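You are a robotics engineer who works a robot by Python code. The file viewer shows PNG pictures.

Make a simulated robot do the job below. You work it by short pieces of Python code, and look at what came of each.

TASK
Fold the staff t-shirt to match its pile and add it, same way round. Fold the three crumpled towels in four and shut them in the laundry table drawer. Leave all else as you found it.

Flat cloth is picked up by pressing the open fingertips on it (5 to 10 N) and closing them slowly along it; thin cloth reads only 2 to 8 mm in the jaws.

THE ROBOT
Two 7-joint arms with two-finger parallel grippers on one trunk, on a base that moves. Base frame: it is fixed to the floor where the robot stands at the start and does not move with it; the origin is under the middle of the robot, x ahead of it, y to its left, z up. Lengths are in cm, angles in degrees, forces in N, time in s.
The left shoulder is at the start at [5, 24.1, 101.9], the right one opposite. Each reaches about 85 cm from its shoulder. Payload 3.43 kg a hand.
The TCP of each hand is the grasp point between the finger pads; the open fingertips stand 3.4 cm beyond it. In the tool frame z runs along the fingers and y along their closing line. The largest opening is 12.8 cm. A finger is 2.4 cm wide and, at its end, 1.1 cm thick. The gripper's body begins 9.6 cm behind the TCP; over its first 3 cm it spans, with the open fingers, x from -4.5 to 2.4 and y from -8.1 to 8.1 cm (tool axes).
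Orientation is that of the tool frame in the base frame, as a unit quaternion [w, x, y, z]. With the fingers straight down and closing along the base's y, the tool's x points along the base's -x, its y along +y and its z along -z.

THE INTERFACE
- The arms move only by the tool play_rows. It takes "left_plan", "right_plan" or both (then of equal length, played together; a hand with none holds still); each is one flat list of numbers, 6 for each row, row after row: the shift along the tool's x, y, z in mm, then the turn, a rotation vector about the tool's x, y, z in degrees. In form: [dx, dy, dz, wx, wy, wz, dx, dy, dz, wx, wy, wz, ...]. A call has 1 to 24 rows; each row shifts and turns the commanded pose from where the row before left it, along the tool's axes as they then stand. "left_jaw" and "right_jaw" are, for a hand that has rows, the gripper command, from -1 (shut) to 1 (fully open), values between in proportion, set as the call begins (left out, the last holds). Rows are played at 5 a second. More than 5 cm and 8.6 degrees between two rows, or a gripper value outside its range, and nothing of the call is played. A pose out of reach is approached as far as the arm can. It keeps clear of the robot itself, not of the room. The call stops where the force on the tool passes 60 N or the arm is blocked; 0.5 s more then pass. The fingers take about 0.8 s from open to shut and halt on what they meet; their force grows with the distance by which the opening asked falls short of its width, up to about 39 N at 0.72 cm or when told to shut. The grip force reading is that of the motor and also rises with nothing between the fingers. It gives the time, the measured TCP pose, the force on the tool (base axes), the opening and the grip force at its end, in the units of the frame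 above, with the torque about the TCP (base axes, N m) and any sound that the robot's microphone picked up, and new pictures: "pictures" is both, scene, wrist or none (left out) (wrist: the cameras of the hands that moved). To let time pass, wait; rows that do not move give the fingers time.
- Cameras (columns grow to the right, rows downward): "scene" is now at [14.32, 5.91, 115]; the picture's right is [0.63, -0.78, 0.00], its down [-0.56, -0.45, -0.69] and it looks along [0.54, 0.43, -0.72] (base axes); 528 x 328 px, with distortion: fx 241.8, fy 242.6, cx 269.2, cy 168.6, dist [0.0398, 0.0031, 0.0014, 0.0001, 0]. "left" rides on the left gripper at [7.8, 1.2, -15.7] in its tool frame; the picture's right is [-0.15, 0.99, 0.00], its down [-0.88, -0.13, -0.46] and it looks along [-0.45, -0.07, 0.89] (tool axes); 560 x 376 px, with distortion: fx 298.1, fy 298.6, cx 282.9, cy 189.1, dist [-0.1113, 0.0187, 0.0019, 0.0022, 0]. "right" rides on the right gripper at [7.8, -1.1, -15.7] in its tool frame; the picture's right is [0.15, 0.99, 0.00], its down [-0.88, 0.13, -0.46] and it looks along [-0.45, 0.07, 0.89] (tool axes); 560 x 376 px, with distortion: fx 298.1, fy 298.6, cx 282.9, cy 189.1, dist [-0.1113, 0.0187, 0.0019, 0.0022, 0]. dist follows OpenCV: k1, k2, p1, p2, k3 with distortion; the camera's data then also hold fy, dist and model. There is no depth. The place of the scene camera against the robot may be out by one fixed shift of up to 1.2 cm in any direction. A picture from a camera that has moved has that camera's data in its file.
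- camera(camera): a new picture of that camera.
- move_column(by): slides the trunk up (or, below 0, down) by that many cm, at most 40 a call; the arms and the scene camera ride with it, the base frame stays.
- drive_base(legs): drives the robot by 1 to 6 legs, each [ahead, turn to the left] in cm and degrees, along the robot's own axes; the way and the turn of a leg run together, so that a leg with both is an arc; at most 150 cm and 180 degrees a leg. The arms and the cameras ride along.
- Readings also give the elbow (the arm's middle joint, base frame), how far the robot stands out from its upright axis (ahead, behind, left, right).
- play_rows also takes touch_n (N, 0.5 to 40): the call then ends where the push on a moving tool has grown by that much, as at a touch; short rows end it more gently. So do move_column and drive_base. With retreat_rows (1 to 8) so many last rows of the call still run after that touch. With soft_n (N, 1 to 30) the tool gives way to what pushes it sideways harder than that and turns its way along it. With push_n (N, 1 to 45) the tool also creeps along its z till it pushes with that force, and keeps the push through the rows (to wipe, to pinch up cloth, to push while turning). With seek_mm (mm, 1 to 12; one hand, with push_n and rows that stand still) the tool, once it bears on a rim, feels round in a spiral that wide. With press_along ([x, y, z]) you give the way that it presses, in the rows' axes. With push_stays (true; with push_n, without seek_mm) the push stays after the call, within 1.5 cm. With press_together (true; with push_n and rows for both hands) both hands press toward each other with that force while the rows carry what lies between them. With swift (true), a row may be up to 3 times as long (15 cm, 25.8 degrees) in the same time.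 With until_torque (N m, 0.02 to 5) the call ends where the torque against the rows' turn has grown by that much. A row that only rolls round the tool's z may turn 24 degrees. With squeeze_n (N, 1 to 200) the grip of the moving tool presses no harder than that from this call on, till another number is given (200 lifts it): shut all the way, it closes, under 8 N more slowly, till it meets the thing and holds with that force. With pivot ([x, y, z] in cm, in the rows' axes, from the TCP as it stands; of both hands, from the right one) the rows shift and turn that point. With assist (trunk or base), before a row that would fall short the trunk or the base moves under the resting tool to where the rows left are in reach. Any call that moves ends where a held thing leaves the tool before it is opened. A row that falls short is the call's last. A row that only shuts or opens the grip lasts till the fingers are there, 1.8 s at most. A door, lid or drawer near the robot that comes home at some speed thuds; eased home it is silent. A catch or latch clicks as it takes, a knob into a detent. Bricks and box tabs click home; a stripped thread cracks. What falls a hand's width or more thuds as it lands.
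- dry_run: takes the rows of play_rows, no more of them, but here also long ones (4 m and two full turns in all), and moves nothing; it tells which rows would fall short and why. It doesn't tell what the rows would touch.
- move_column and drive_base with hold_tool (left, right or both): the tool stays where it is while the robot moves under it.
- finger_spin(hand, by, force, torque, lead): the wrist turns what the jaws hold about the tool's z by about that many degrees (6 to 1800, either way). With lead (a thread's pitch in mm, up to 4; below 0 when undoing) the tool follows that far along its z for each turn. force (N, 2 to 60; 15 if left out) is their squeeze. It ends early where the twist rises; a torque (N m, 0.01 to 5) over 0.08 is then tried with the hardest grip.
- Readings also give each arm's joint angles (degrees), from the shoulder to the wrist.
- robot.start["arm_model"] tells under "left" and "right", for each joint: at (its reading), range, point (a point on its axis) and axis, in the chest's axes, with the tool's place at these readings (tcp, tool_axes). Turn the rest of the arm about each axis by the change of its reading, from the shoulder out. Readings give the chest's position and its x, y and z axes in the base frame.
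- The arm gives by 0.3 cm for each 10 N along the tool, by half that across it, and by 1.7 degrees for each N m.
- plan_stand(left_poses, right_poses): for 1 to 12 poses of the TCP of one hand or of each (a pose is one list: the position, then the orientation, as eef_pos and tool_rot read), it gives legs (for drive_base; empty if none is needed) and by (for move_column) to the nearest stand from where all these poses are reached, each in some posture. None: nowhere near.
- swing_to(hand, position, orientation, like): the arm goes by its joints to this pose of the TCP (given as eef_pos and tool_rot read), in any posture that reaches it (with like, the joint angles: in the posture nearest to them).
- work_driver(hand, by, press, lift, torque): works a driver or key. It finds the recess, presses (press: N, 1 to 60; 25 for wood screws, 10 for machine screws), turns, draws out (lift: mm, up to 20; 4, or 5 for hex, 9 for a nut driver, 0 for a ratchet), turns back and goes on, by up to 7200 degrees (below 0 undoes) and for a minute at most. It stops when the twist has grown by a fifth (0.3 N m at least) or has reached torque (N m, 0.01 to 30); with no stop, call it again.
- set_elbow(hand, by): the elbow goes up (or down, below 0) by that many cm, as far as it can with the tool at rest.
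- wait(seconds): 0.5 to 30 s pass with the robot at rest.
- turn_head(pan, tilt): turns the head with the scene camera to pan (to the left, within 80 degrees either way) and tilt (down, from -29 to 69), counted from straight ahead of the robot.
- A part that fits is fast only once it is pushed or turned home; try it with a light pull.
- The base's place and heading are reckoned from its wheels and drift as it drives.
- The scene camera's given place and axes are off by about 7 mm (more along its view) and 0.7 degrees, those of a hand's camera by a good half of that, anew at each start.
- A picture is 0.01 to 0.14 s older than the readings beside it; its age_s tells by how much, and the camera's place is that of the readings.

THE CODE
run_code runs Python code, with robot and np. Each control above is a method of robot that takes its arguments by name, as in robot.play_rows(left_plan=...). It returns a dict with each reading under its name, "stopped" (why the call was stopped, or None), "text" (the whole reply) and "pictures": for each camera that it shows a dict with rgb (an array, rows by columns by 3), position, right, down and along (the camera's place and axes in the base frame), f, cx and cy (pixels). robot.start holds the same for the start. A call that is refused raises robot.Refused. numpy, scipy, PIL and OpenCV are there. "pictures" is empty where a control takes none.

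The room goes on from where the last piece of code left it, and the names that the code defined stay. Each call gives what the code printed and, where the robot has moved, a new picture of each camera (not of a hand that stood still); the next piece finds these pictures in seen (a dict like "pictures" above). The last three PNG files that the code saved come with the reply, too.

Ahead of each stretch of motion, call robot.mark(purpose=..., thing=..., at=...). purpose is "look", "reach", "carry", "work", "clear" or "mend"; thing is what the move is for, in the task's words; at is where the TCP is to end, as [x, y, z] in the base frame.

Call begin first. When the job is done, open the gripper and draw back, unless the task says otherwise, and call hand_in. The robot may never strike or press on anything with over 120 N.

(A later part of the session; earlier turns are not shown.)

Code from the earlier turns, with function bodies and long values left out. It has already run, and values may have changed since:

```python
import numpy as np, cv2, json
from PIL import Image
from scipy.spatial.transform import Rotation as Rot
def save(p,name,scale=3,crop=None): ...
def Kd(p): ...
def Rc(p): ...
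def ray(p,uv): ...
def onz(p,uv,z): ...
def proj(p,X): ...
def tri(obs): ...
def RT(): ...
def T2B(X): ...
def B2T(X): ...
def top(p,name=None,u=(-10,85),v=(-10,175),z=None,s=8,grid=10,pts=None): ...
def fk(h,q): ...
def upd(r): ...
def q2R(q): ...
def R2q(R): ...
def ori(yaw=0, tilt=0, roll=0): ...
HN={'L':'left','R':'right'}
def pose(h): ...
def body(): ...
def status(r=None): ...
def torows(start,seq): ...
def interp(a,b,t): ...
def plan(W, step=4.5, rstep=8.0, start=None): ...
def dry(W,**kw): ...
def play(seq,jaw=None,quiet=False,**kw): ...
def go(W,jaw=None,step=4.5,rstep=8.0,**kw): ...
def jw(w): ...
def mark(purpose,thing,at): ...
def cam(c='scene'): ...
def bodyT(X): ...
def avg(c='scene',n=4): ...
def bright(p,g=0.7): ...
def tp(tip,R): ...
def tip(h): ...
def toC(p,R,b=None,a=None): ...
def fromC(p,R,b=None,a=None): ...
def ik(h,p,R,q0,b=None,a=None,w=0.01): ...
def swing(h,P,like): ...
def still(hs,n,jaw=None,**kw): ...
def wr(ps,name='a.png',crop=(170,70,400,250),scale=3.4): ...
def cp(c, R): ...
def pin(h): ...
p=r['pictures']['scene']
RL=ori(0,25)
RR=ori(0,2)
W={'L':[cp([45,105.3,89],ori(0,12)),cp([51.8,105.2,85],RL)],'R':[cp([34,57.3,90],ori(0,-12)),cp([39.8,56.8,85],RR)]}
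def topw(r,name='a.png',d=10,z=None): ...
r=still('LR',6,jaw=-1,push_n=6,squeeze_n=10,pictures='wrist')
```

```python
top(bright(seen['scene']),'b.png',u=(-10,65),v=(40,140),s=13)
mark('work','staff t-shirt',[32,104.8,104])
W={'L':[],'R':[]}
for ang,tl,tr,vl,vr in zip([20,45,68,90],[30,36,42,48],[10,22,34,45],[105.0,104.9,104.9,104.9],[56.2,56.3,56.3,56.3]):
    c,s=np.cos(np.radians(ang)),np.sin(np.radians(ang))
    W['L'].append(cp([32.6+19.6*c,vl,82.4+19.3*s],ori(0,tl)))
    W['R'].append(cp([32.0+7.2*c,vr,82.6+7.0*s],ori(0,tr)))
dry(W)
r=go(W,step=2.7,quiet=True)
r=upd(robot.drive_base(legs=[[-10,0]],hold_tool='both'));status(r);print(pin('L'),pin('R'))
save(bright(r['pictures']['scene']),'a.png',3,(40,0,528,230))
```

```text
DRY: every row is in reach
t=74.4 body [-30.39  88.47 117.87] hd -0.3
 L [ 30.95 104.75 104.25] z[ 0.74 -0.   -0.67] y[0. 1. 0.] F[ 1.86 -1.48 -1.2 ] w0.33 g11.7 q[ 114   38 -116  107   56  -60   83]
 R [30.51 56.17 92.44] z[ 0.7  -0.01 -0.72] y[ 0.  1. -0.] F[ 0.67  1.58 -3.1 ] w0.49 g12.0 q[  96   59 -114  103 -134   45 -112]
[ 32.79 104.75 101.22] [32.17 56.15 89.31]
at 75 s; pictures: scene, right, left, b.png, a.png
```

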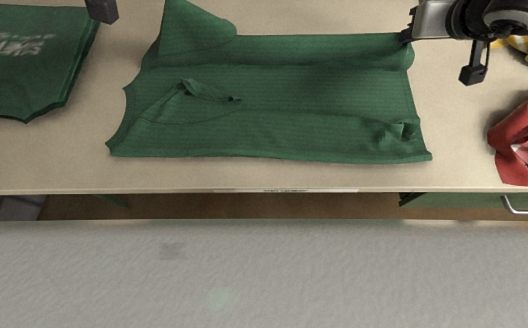

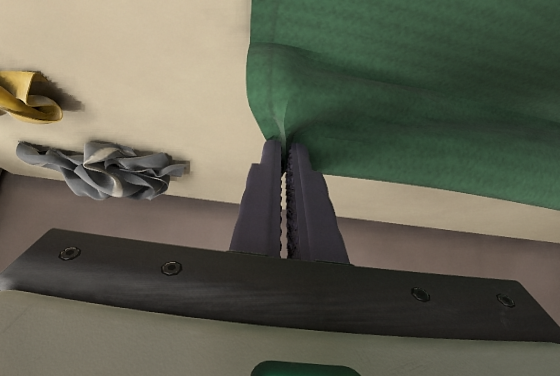

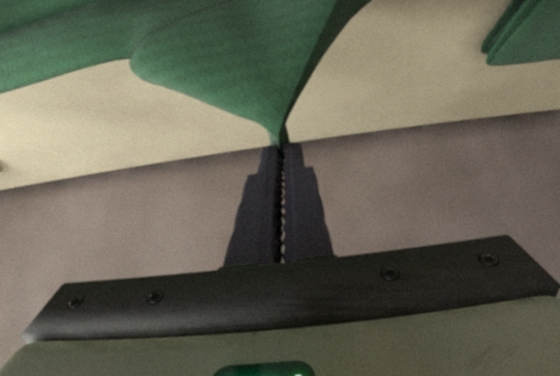

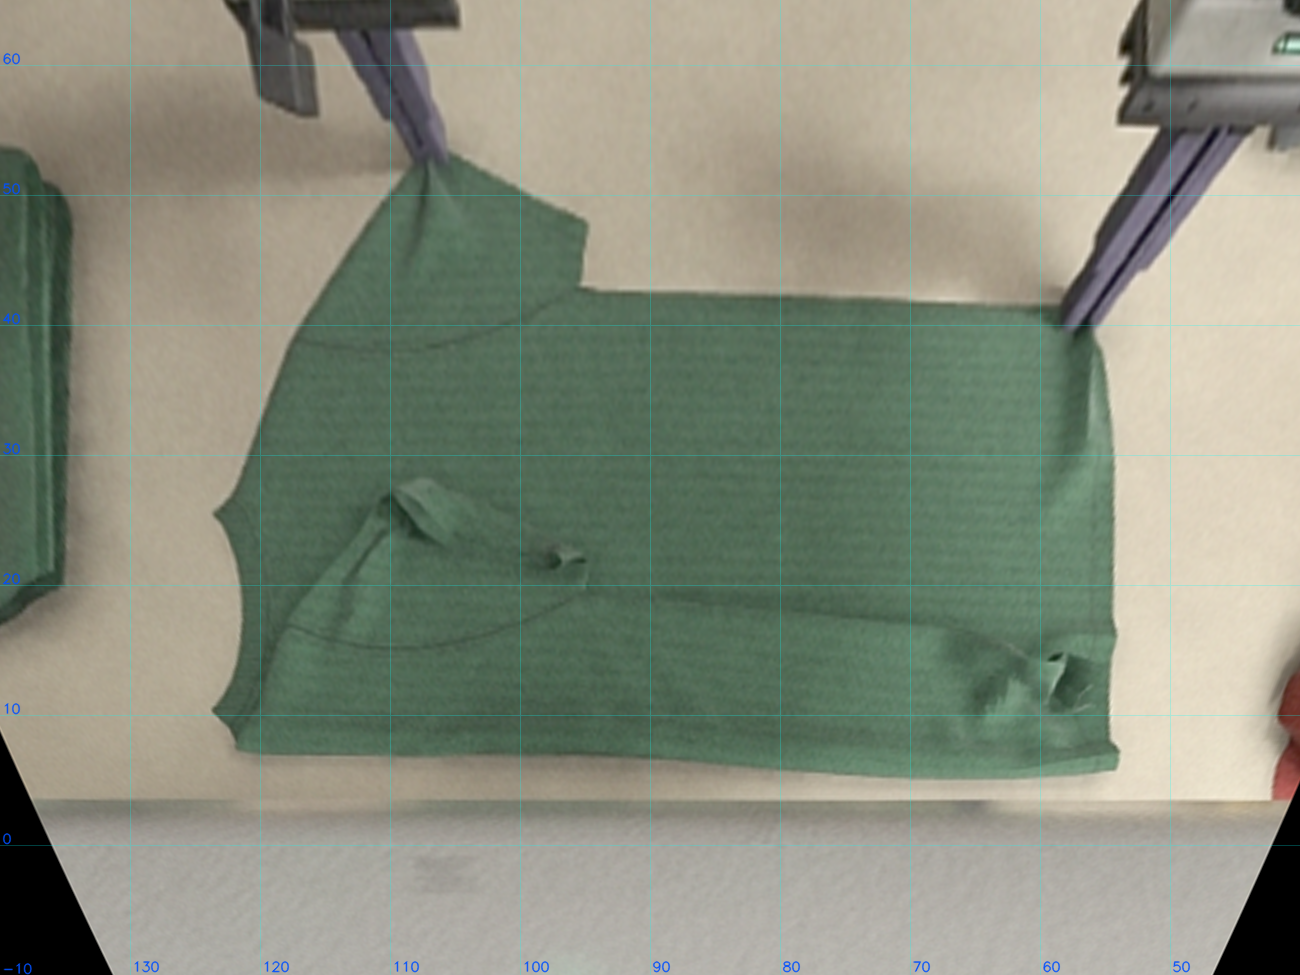

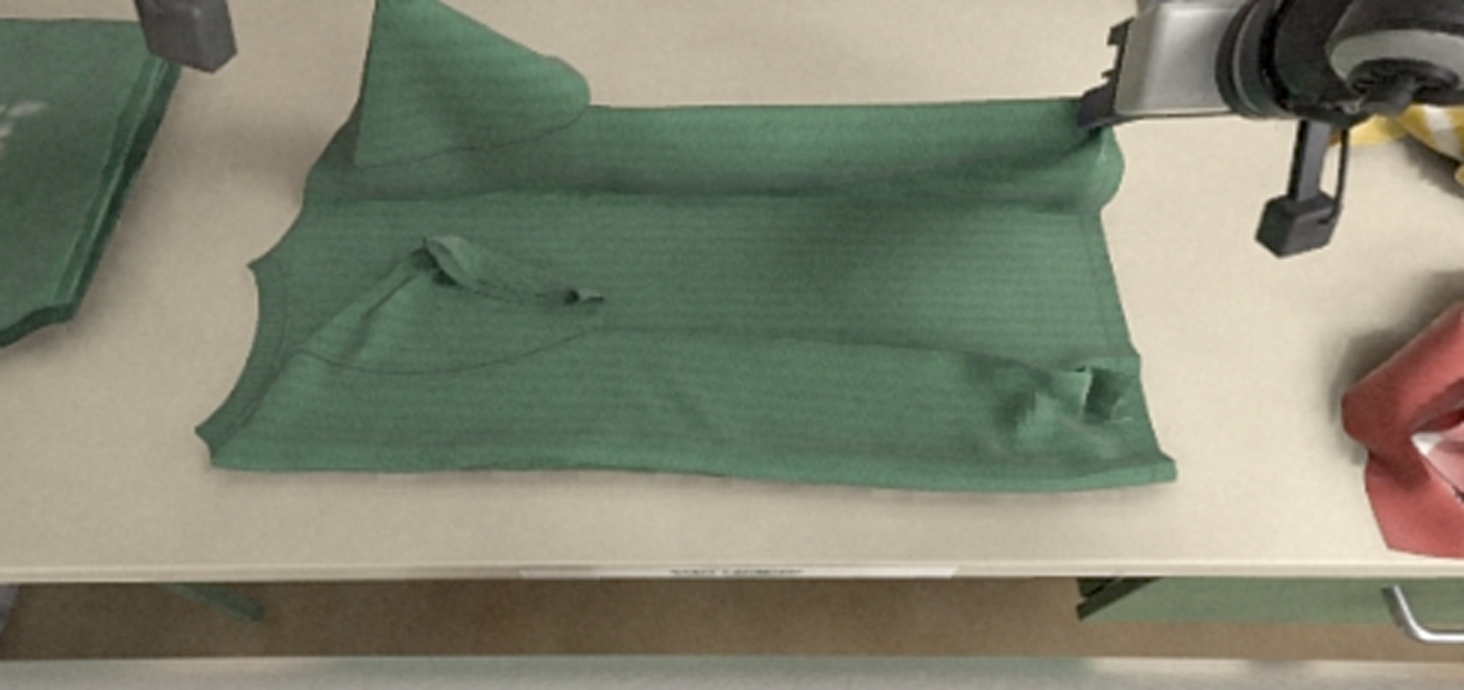

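```python
mark('work','staff t-shirt',[15,104.9,88])
W={'L':[],'R':[]}
for (ul,zl,tl),(ur,zr,tr) in zip([(27,100,52),(21.5,96,54),(18,90.5,55),(16.8,86.0,53)],[(30.5,89,50),(29,88.2,54),(28,86.8,56),(27.6,85.3,56)]):
    W['L'].append(cp([ul,105.0,zl],ori(0,tl)));W['R'].append(cp([ur,56.0,zr],ori(0,tr)))
dry(W)
r=go(W,step=2.5,pictures='both');print(pin('L'),pin('R'))
p=r['pictures']['scene'];save(bright(p),'a.png',3,(40,0,528,230))
top(bright(p),'b.png',u=(-10,65),v=(40,140),s=13)
```

```text
DRY: every row is in reach
t=78.0 body [-30.42  88.47 117.8 ] hd -0.3
 L [ 14.68 104.98  88.83] z[ 0.8 -0.  -0.6] y[0. 1. 0.] F[ 2.21 -0.64 -0.7 ] w0.33 g11.4 q[  88   42 -125  136    9  -83  115]
 R [25.36 55.97 87.97] z[ 0.83 -0.   -0.56] y[-0.  1. -0.] F[ 1.48  2.59 -5.5 ] w0.49 g12.1 q[   8   46  -19  114 -164   54 -142]
 left joints allow a turn about the tool's z of: [310.0, -150.0] | right joints allow a turn about the tool's z of: [350.0, -40.0]
[ 16.8  104.98  85.99] [27.63 55.96 85.25]
at 78 s; pictures: scene, right, left, a.png, b.png
```

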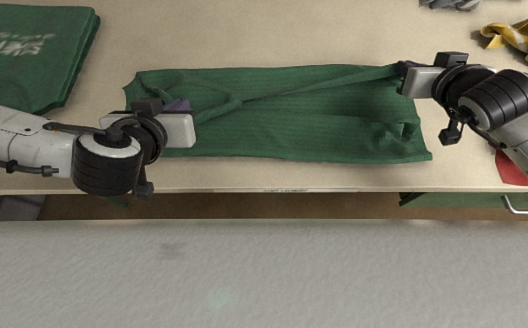

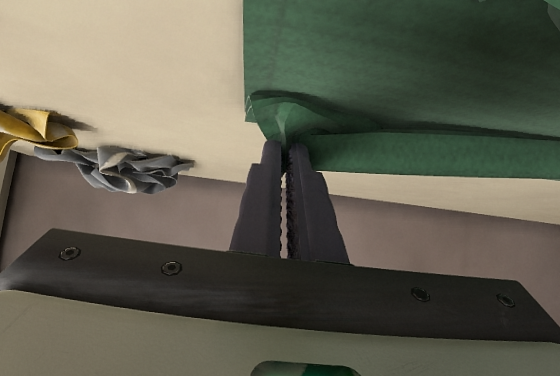

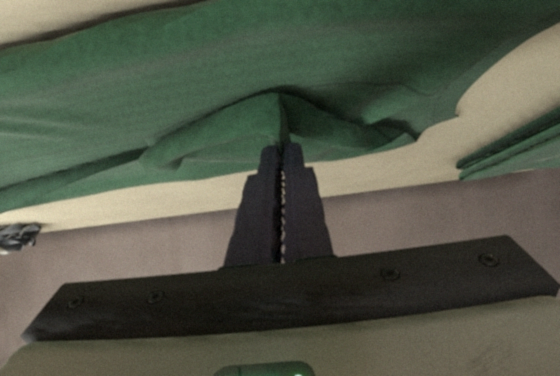

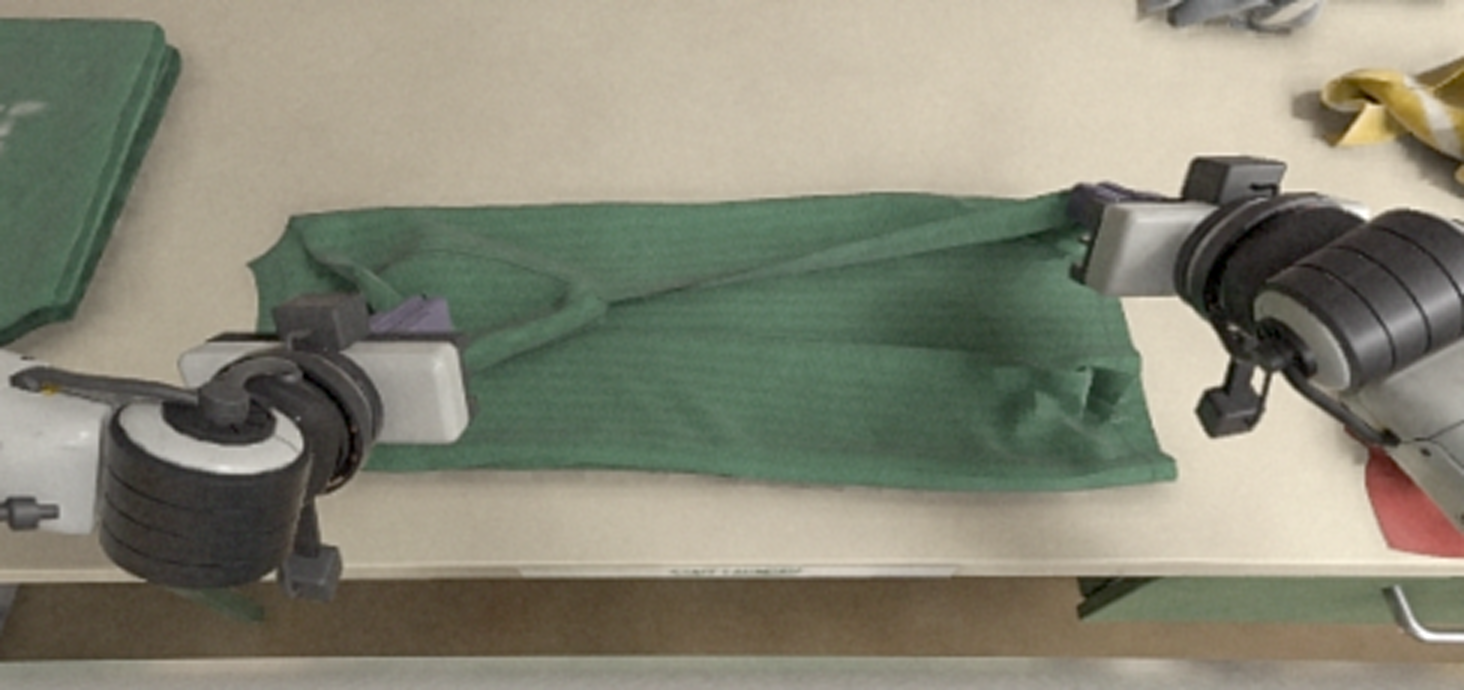

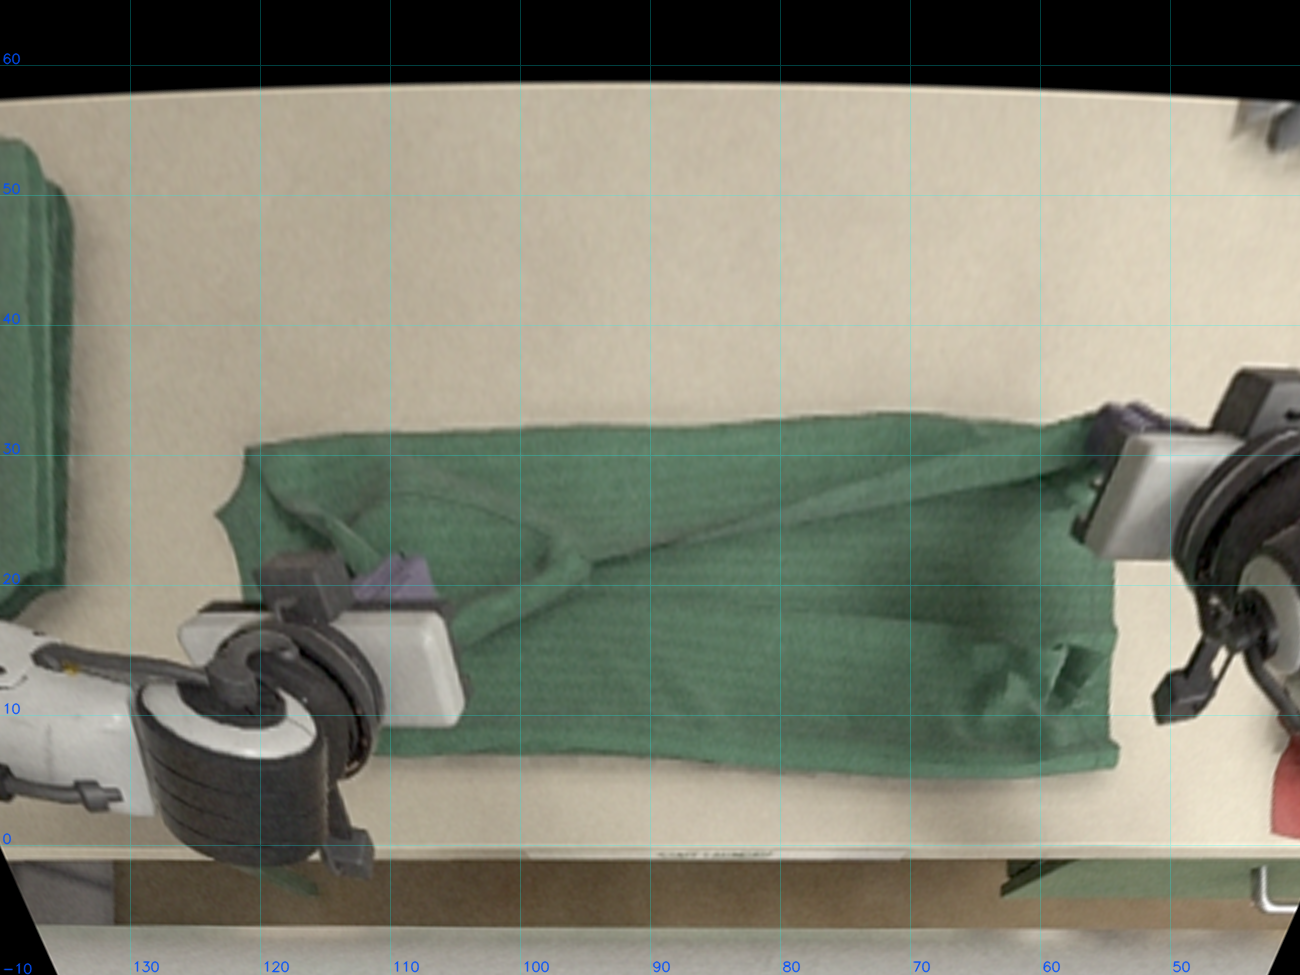

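```python
W={'L':[cp([22,105.4,95],ori(0,54)),cp([32,106,99.3],ori(0,54)),cp([26,106,93.5],ori(0,55)),cp([20.5,106,86],ori(0,55))],
   'R':[cp([27.8,56.3,86.5],ori(0,56)),cp([27.8,56.5,87.5],ori(0,56)),cp([26,56.5,86.5],ori(0,56)),cp([24.3,56.0,85.0],ori(0,56))]}
dry(W)
r=go(W,step=2.8,pictures='both');print(pin('L'),pin('R'))
p=r['pictures']['scene'];save(bright(p),'a.png',3,(40,0,528,230))
top(bright(p),'b.png',u=(-10,55),v=(40,140),s=13)
```

```text
DRY: every row is in reach
t=82.2 body [-30.41  88.48 117.85] hd -0.3
 L [ 18.27 106.01  88.74] z[ 0.82 -0.   -0.57] y[ 0.  1. -0.] F[ 3.1  -1.52 -0.3 ] w0.33 g11.6 q[  88   44 -124  130    8  -77  112]
 R [22.02 56.01 87.76] z[ 0.83 -0.   -0.56] y[ 0.  1. -0.] F[ 1.88  4.66 -3.6 ] w0.49 g12.3 q[  -3   30   -2  121 -164   59 -161]
 left joints allow a turn about the tool's z of: [300.0, -160.0] | right joints allow a turn about the tool's z of: [360.0, -10.0]
[ 20.48 106.    85.97] [24.27 56.   85.02]
at 83 s; pictures: scene, right, left, a.png, b.png
```

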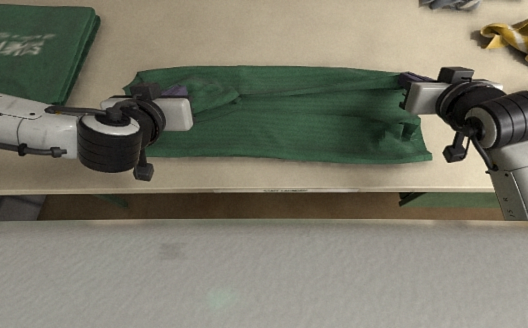

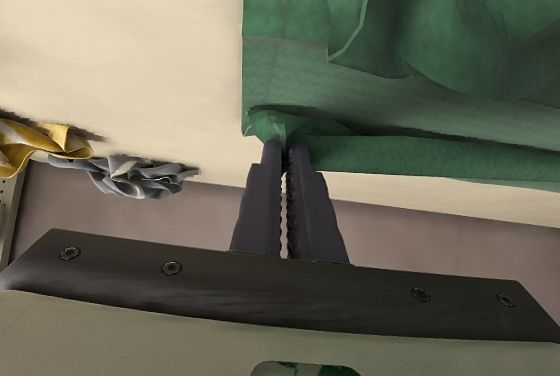

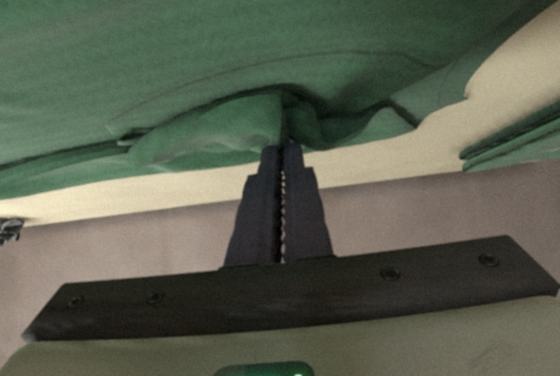

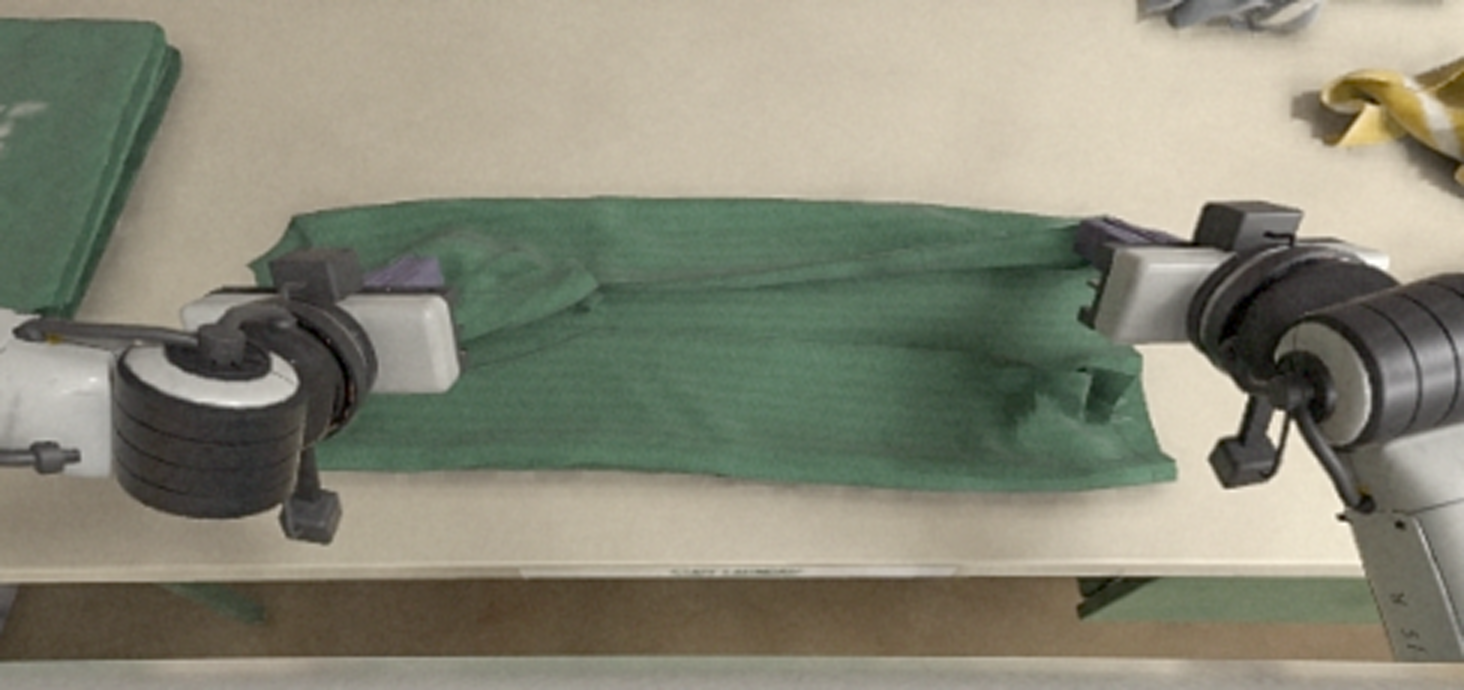

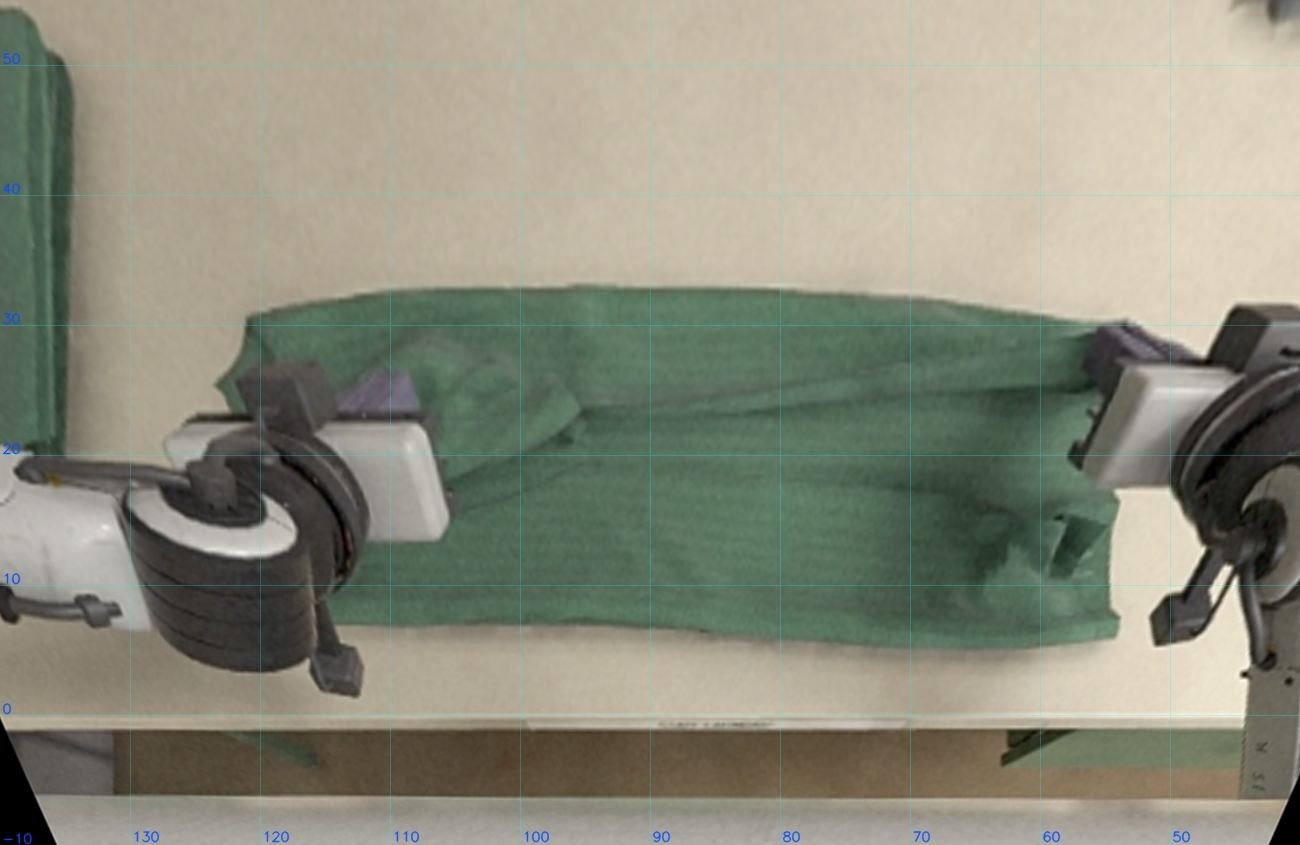

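```python
mark('clear','staff t-shirt',[14,108,99])
W={'L':[cp([19,106,85.8],ori(0,55))]+[cp([18.5,106,85.8],ori(0,55))]*3+[cp([15.5,106,86.5],ori(0,52)),cp([12,112,97],ori(0,20))],
   'R':[cp([24,56,85],ori(0,56))]+[cp([23.8,56,85],ori(0,56))]*3+[cp([21,56,86],ori(0,52)),cp([16,50,97],ori(0,20))]}
dry(W)
r=go(W,jaw={'L':jw(4.5),'R':jw(4.5)},step=3.5,pictures='both');print(pin('L'),pin('R'))
p=avg();save(bright(p),'a.png',3.5,(60,20,480,200))
top(bright(p),'b.png',u=(-10,55),v=(40,140),s=13)
```

```text
DRY: every row is in reach
t=85.1 body [-30.42  88.47 117.88] hd -0.3
 L [ 11.78 111.96 100.57] z[ 0.35 -0.   -0.94] y[-0.  1. -0.] F[ 1.29 -0.58 -2.4 ] w4.46 g0.1 q[ 118   61 -110  130   84  -77   69]
 R [ 15.82  49.95 100.56] z[ 0.34 -0.   -0.94] y[ 0.  1. -0.] F[ 1.67  1.08 -1.7 ] w4.49 g0.2 q[  40   62  -17  114 -112  104 -150]
 left joints allow a turn about the tool's z of: [240.0, -100.0] | right joints allow a turn about the tool's z of: [320.0, -20.0]
[ 12.03 111.94  97.03] [16.03 49.95 97.02]
at 85 s; pictures: scene, right, left, a.png, b.png
```

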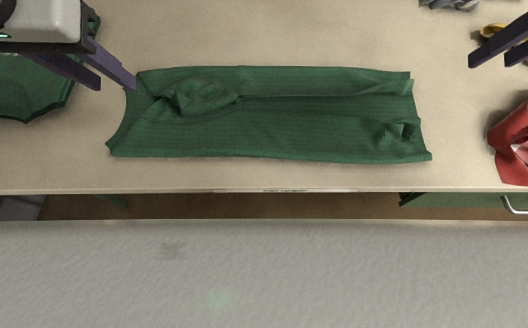

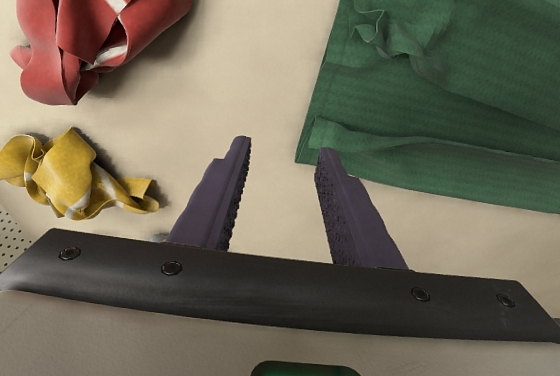

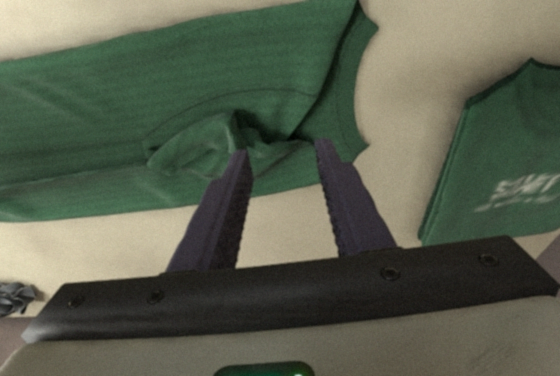

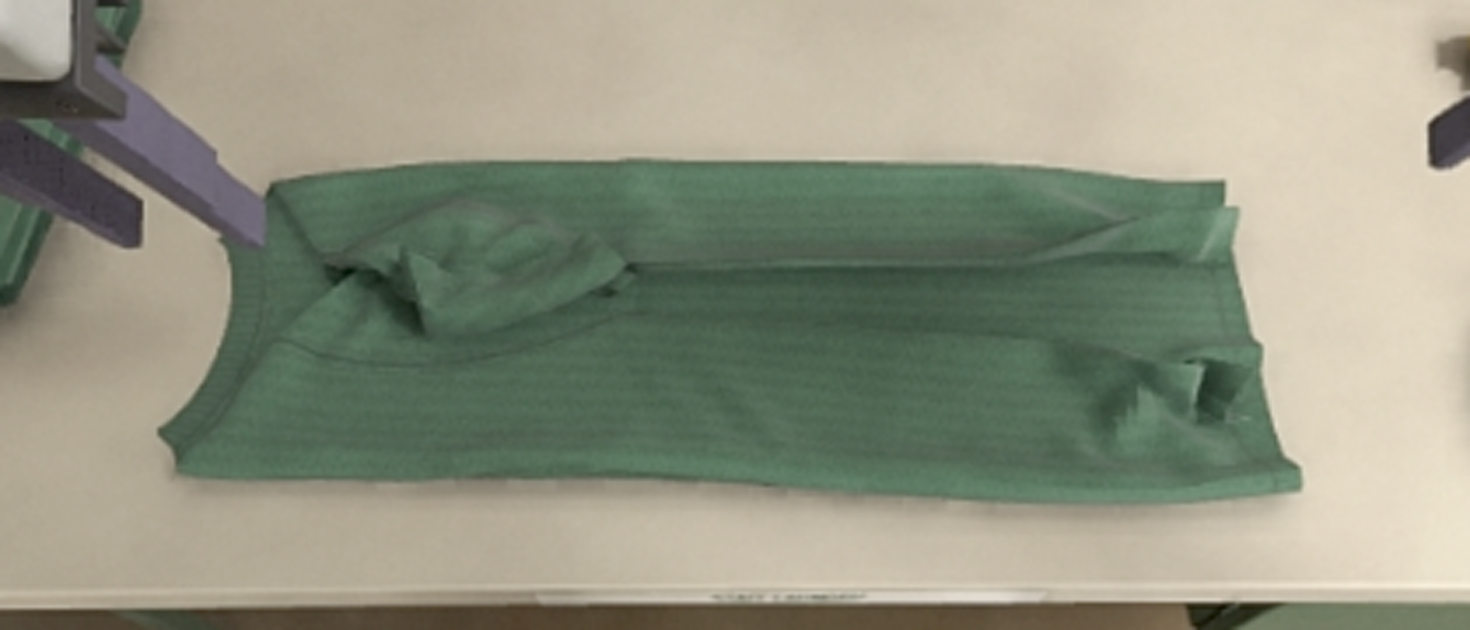

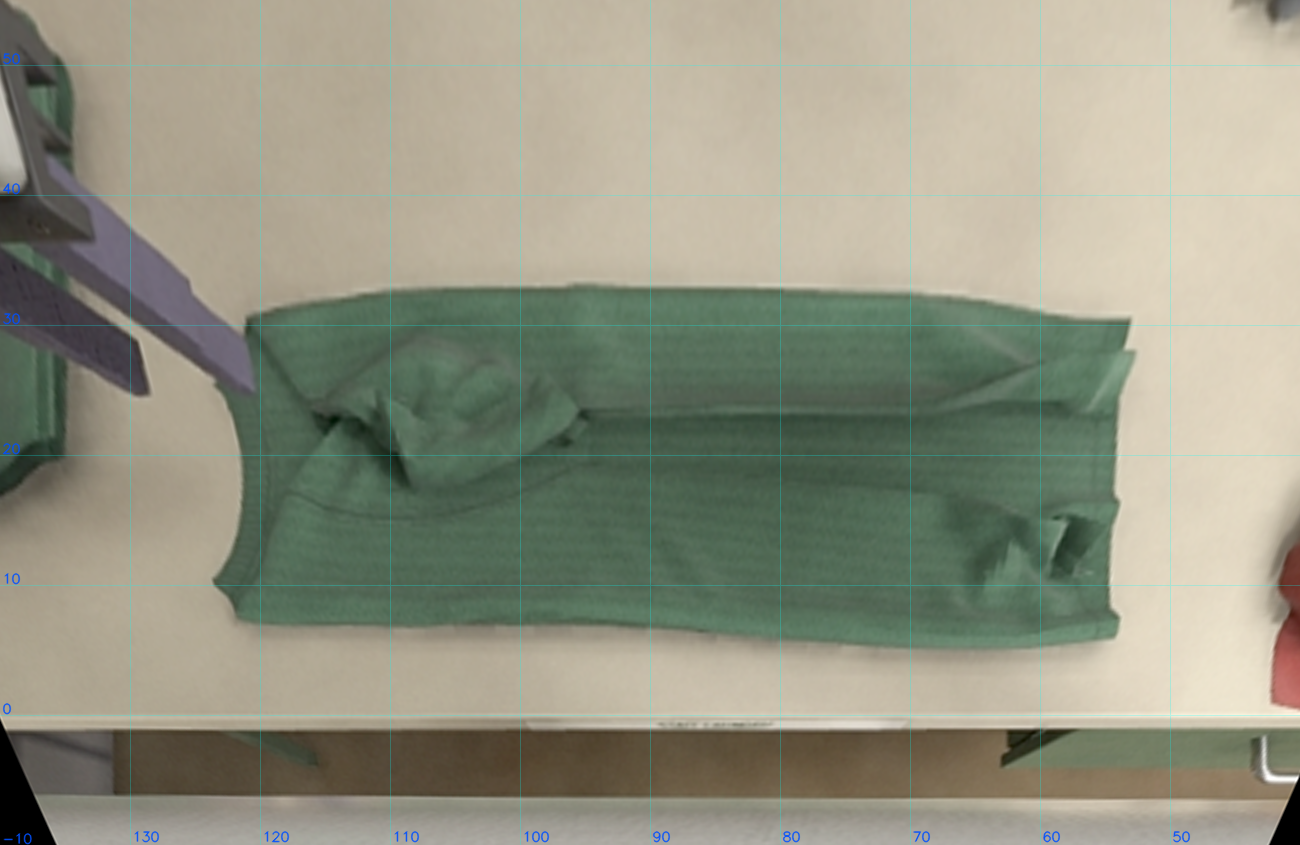

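```python
P8={'scene':p,'left':avg('left',4),'right':avg('right',3)}
save(bright(P8['left']),'a.png',5,(100,50,400,230))
save(bright(P8['right']),'b.png',5,(270,0,560,200))
save(bright(P8['scene']),'c.png',9,(110,55,270,165))
```

```text
at 85 s; pictures: a.png, b.png, c.png
```

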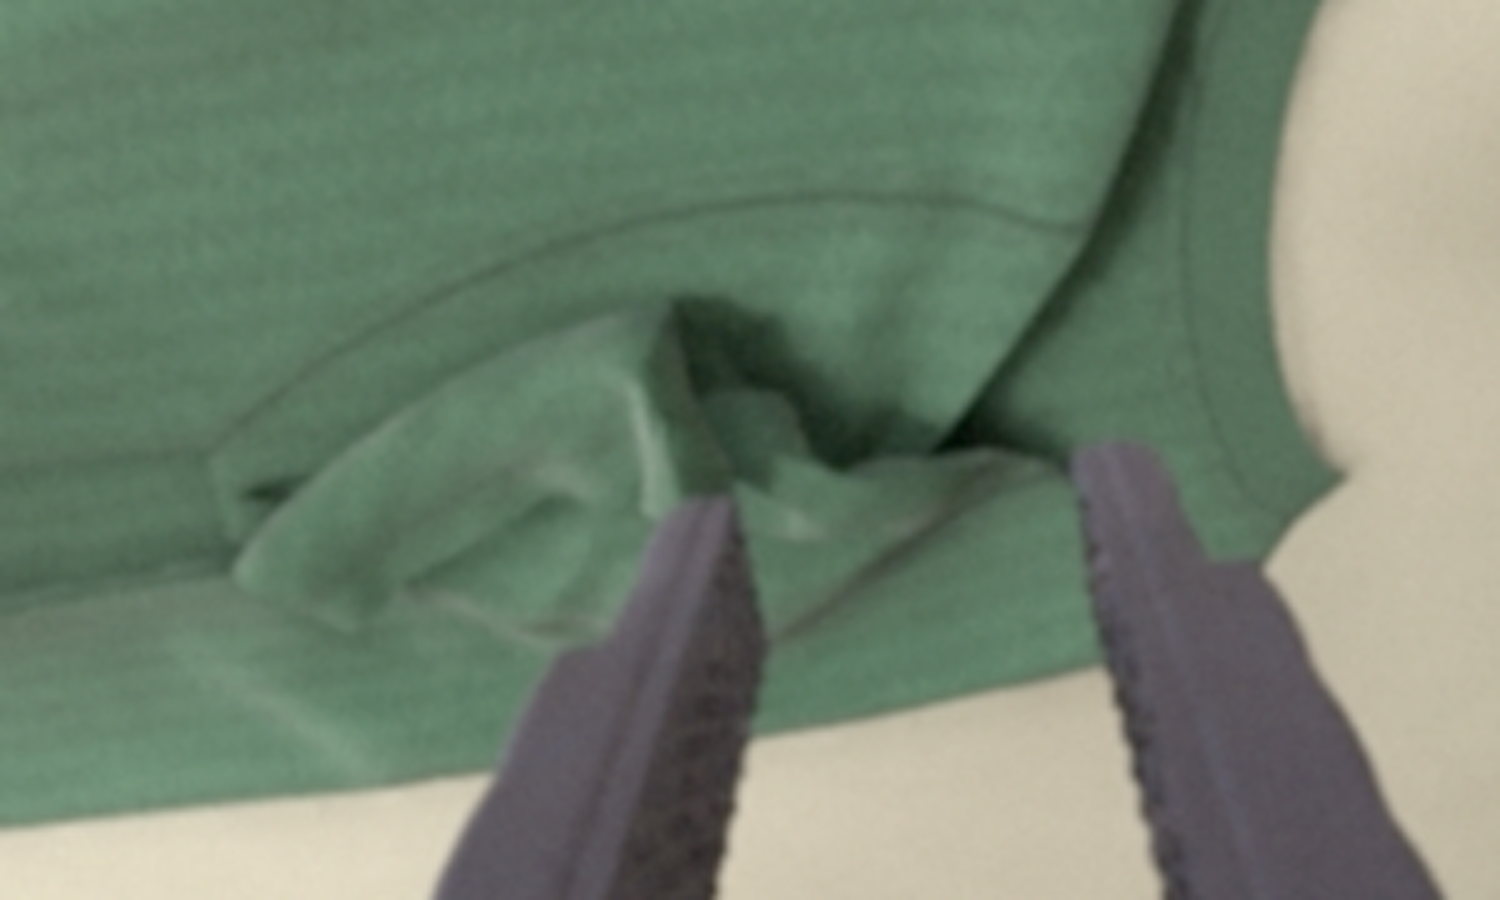

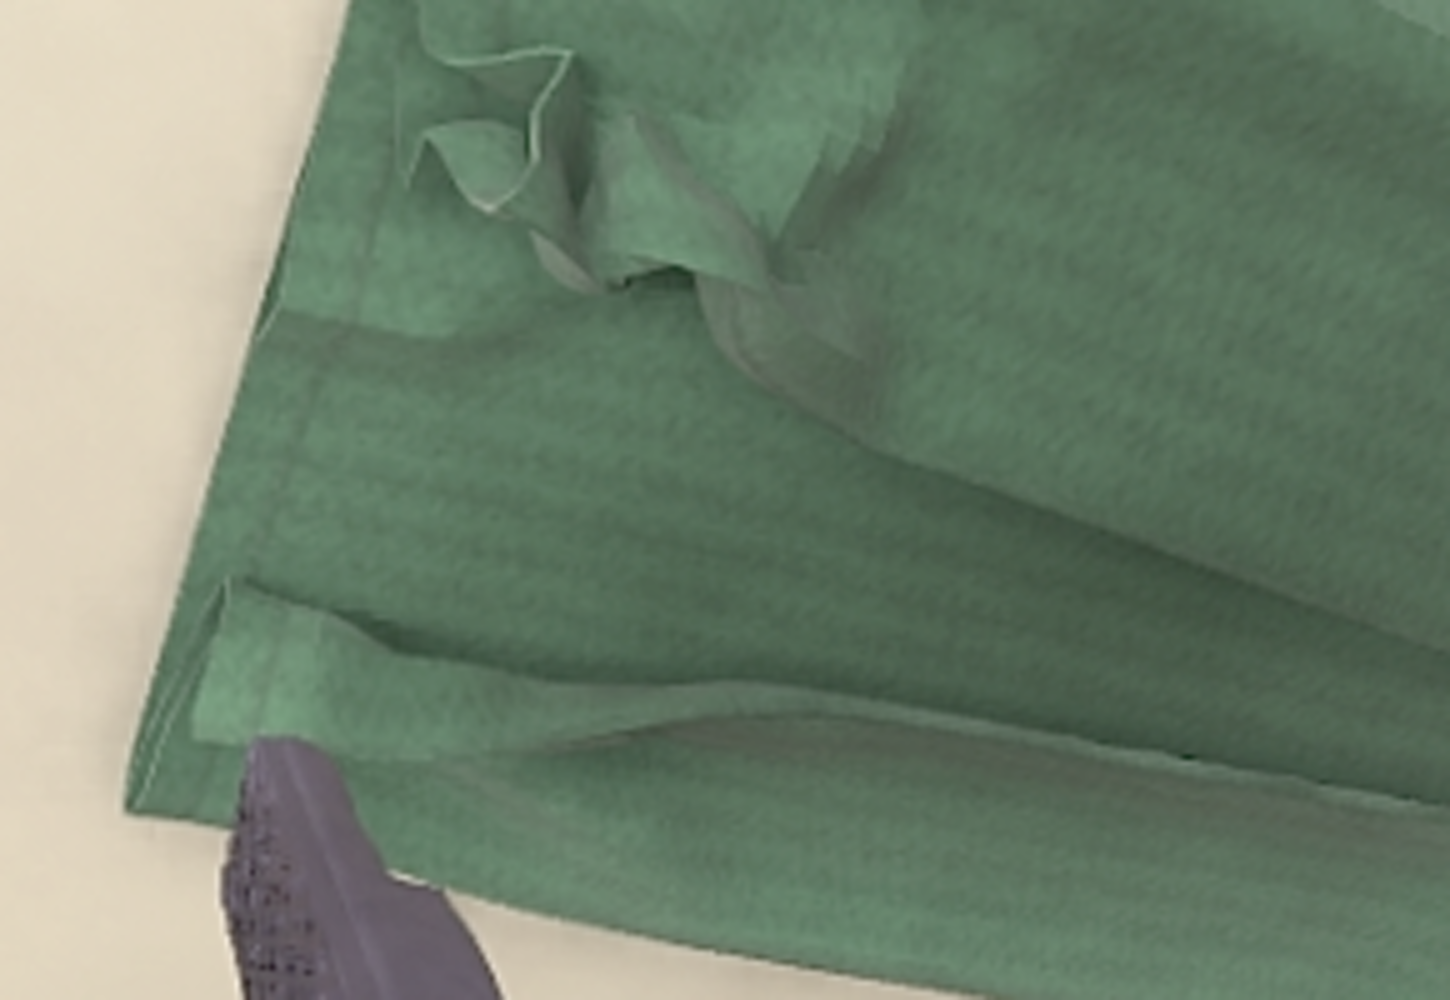

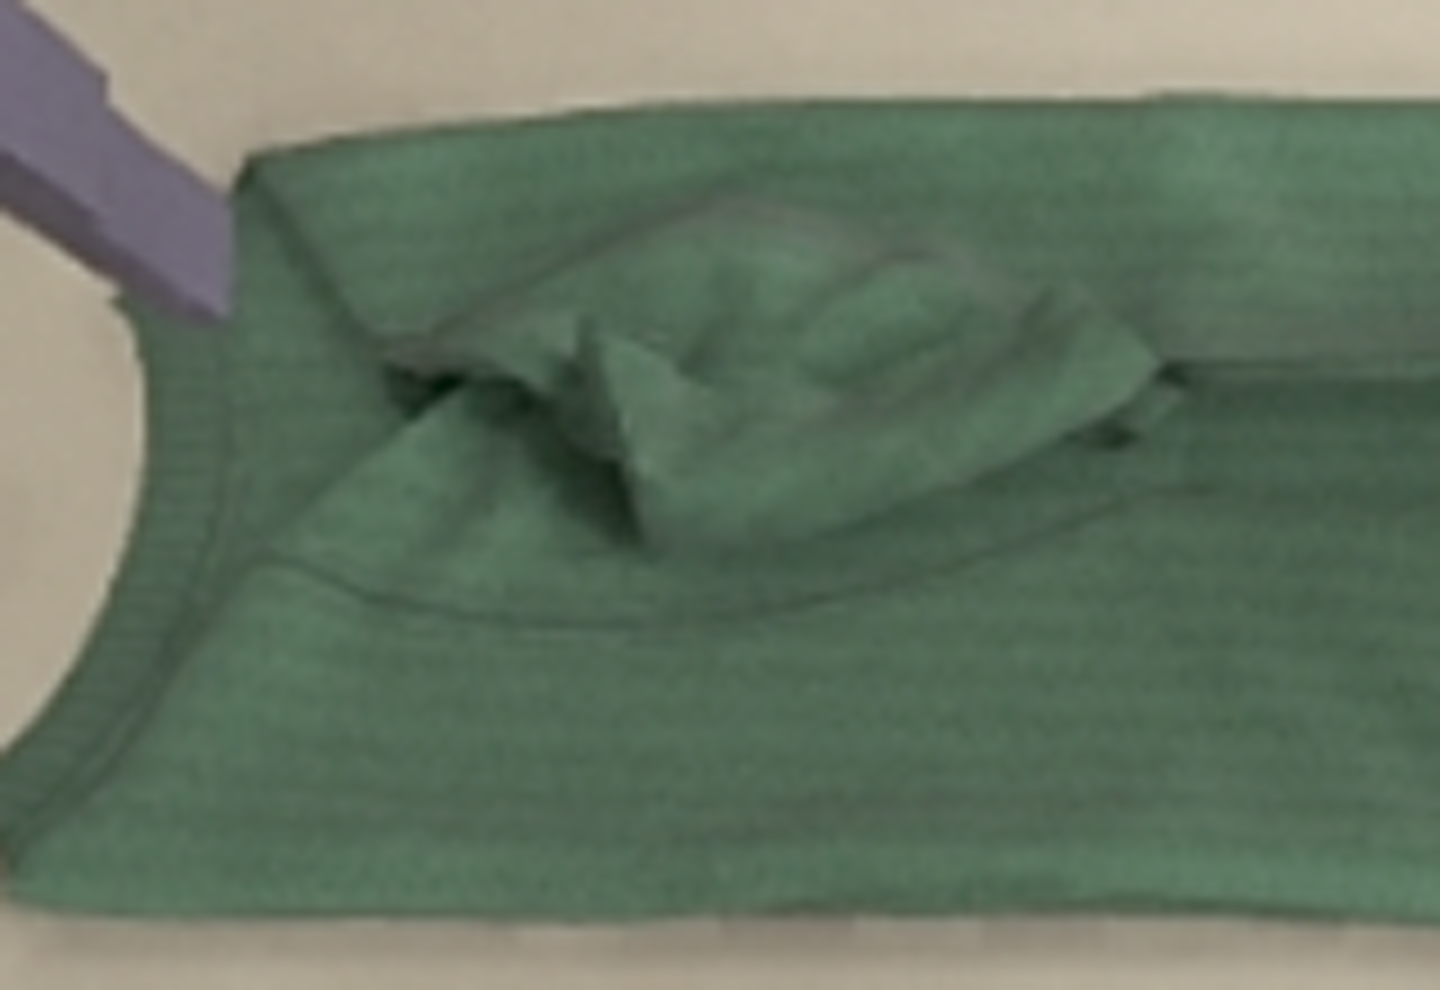

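```python
FL=np.diag([-1.,-1,1])
def ori2(yaw=0,tilt=0,roll=0): return ori(yaw,tilt,roll)@FL
def fix(p):
    q=dict(p);a=body()[1];q['position']=np.array(p['position'])+RT()@Rot.from_euler('z',a,degrees=True).as_matrix()@np.array([0.0,-1.3,0]);return q
def scene(n=3): return fix(avg('scene',n))
def lowc(c,R): # pose whose lowest fingertip corner is at c
    s=-np.sign(R[2,0])*min(1,abs(R[2,0])/0.1)
    return (np.array(c,float)-3.4*R[:,2]-1.0*s*R[:,0],R)
def low(h):
    p,R=pose(h);s=-np.sign(R[2,0])*min(1,abs(R[2,0])/0.1);return p+3.4*R[:,2]+s*R[:,0]
mark('reach','staff t-shirt',[20,117,87])
r=upd(robot.drive_base(legs=[[9,0]]));status(r)
W={'L':[lowc([17,116,93],ori(-45,10,15)),lowc([20.3,117.2,85.5],ori2(90,26))],'R':[lowc([19,63,93],ori(-45,8)),lowc([20.3,73.5,85.5],ori2(90,0))]}
def rotstrip(f,z=82.2):
    a=-90*f;c=np.array([20.3,95.35])*(1-f)+np.array([26.8,92.])*f
    d=np.array([-np.sin(np.radians(a)),np.cos(np.radians(a))])
    return lowc(np.r_[c+d*(21.85+.2*f),z],ori2(90+a,26)),lowc(np.r_[c-d*(21.85+.2*f),z],ori2(90+a,0))
W2={'L':W['L']+[rotstrip(f)[0] for f in np.linspace(0,1,10)],'R':W['R']+[rotstrip(f)[1] for f in np.linspace(0,1,10)]}
dry(W2)
top(bright(scene()),'b.png',u=(-10,55),v=(40,140),s=13,pts=[rotstrip(f)[i][0] for f in np.linspace(0,1,10) for i in (0,1)])
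```

```text
t=86.5 body [-21.47  87.91 117.88] hd -0.2
 L [ 20.78 111.97 100.52] z[ 0.35 -0.   -0.94] y[-0.  1. -0.] F[ 0.95  0.76 -1.5 ] w4.46 g0.1 q[ 118   61 -110  130   84  -77   69]
 R [ 24.88  49.98 100.53] z[ 0.34 -0.   -0.94] y[-0.  1. -0.] F[ 1.47  2.18 -2.1 ] w4.49 g0.1 q[  39   62  -17  114 -112  104 -150]
DRY: every row is in reach
at 86 s; pictures: scene, right, left, b.png
```

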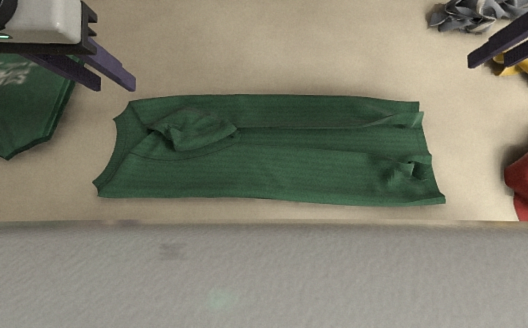

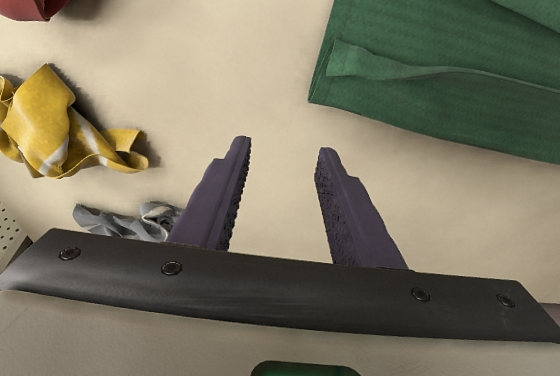

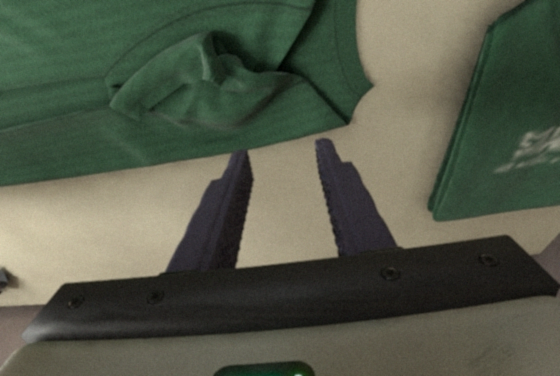

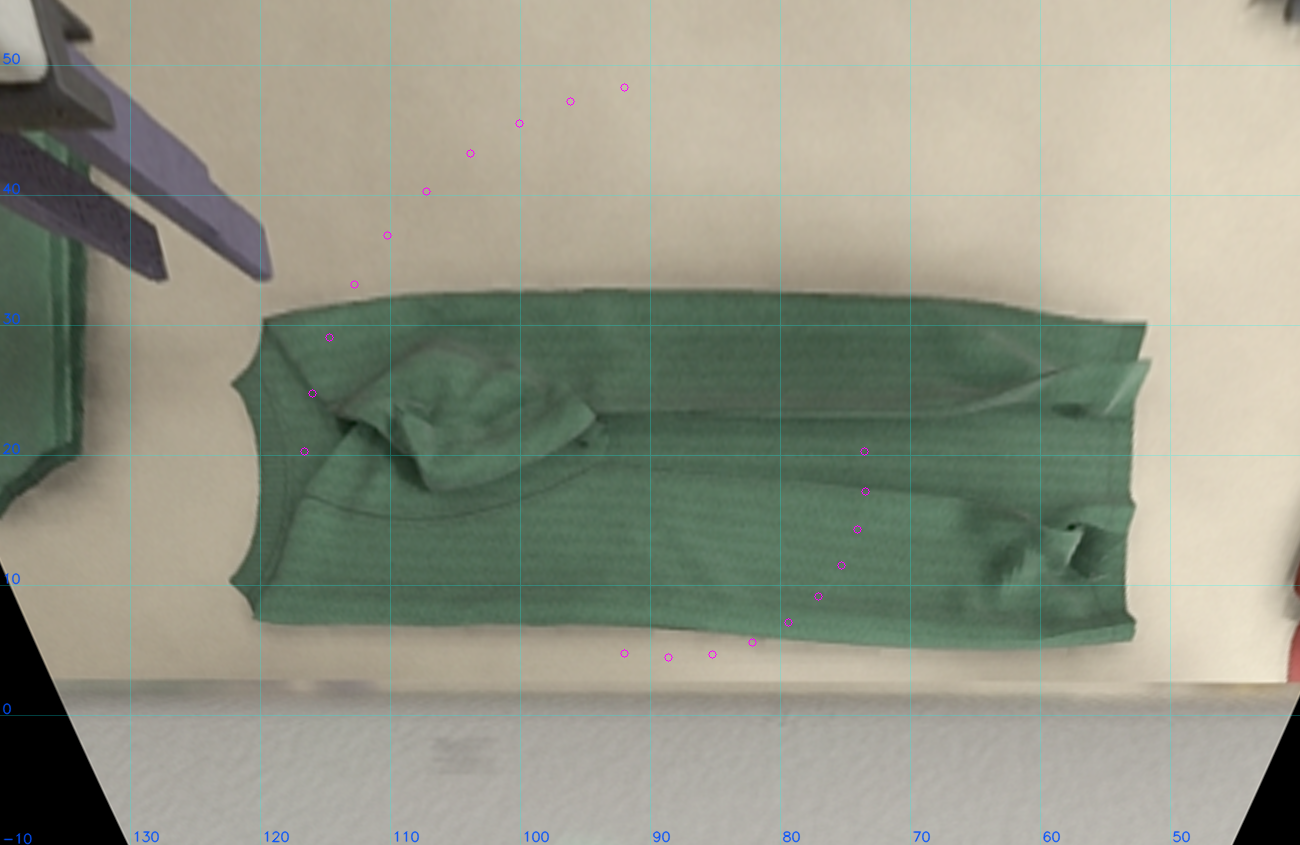

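```python
W={'L':[lowc([19,116,92],ori(-50,8,15)),lowc([20.3,117.4,86],ori2(90,26)),lowc([20.3,117.4,83.0],ori2(90,26))],'R':[lowc([21,65,92],ori(-50,6)),lowc([20.3,73.7,86],ori2(90,0)),lowc([20.3,73.7,83.0],ori2(90,0))]}
r=go(W,jaw={'L':jw(4.5),'R':jw(2.0)},step=[4,3,1.5],quiet=True)
r=still('LR',4,push_n=7,pictures='both');print(low('L'),low('R'))
```

```text
t=91.4 body [-21.42  87.91 117.86] hd -0.2
 L [ 20.33 117.22  85.73] z[ 0.    0.44 -0.9 ] y[ 1. -0.  0.] F[ 0.57 -1.62  3.9 ] w4.46 g0.1 q[ 102   39 -126  109   80  -85  -19]
 R [20.28 73.7  85.99] z[ 0.  0. -1.] y[ 1. -0.  0.] F[-0.06  0.85  1.4 ] w2.09 g0.0 q[  64   37  -74  109 -110   96  -23]
 left joints allow a turn about the tool's z of: [150.0, -190.0] | right joints allow a turn about the tool's z of: [200.0, -150.0]
[ 20.34 117.81  82.24] [20.29 73.68 82.59]
at 91 s; pictures: scene, right, left
```

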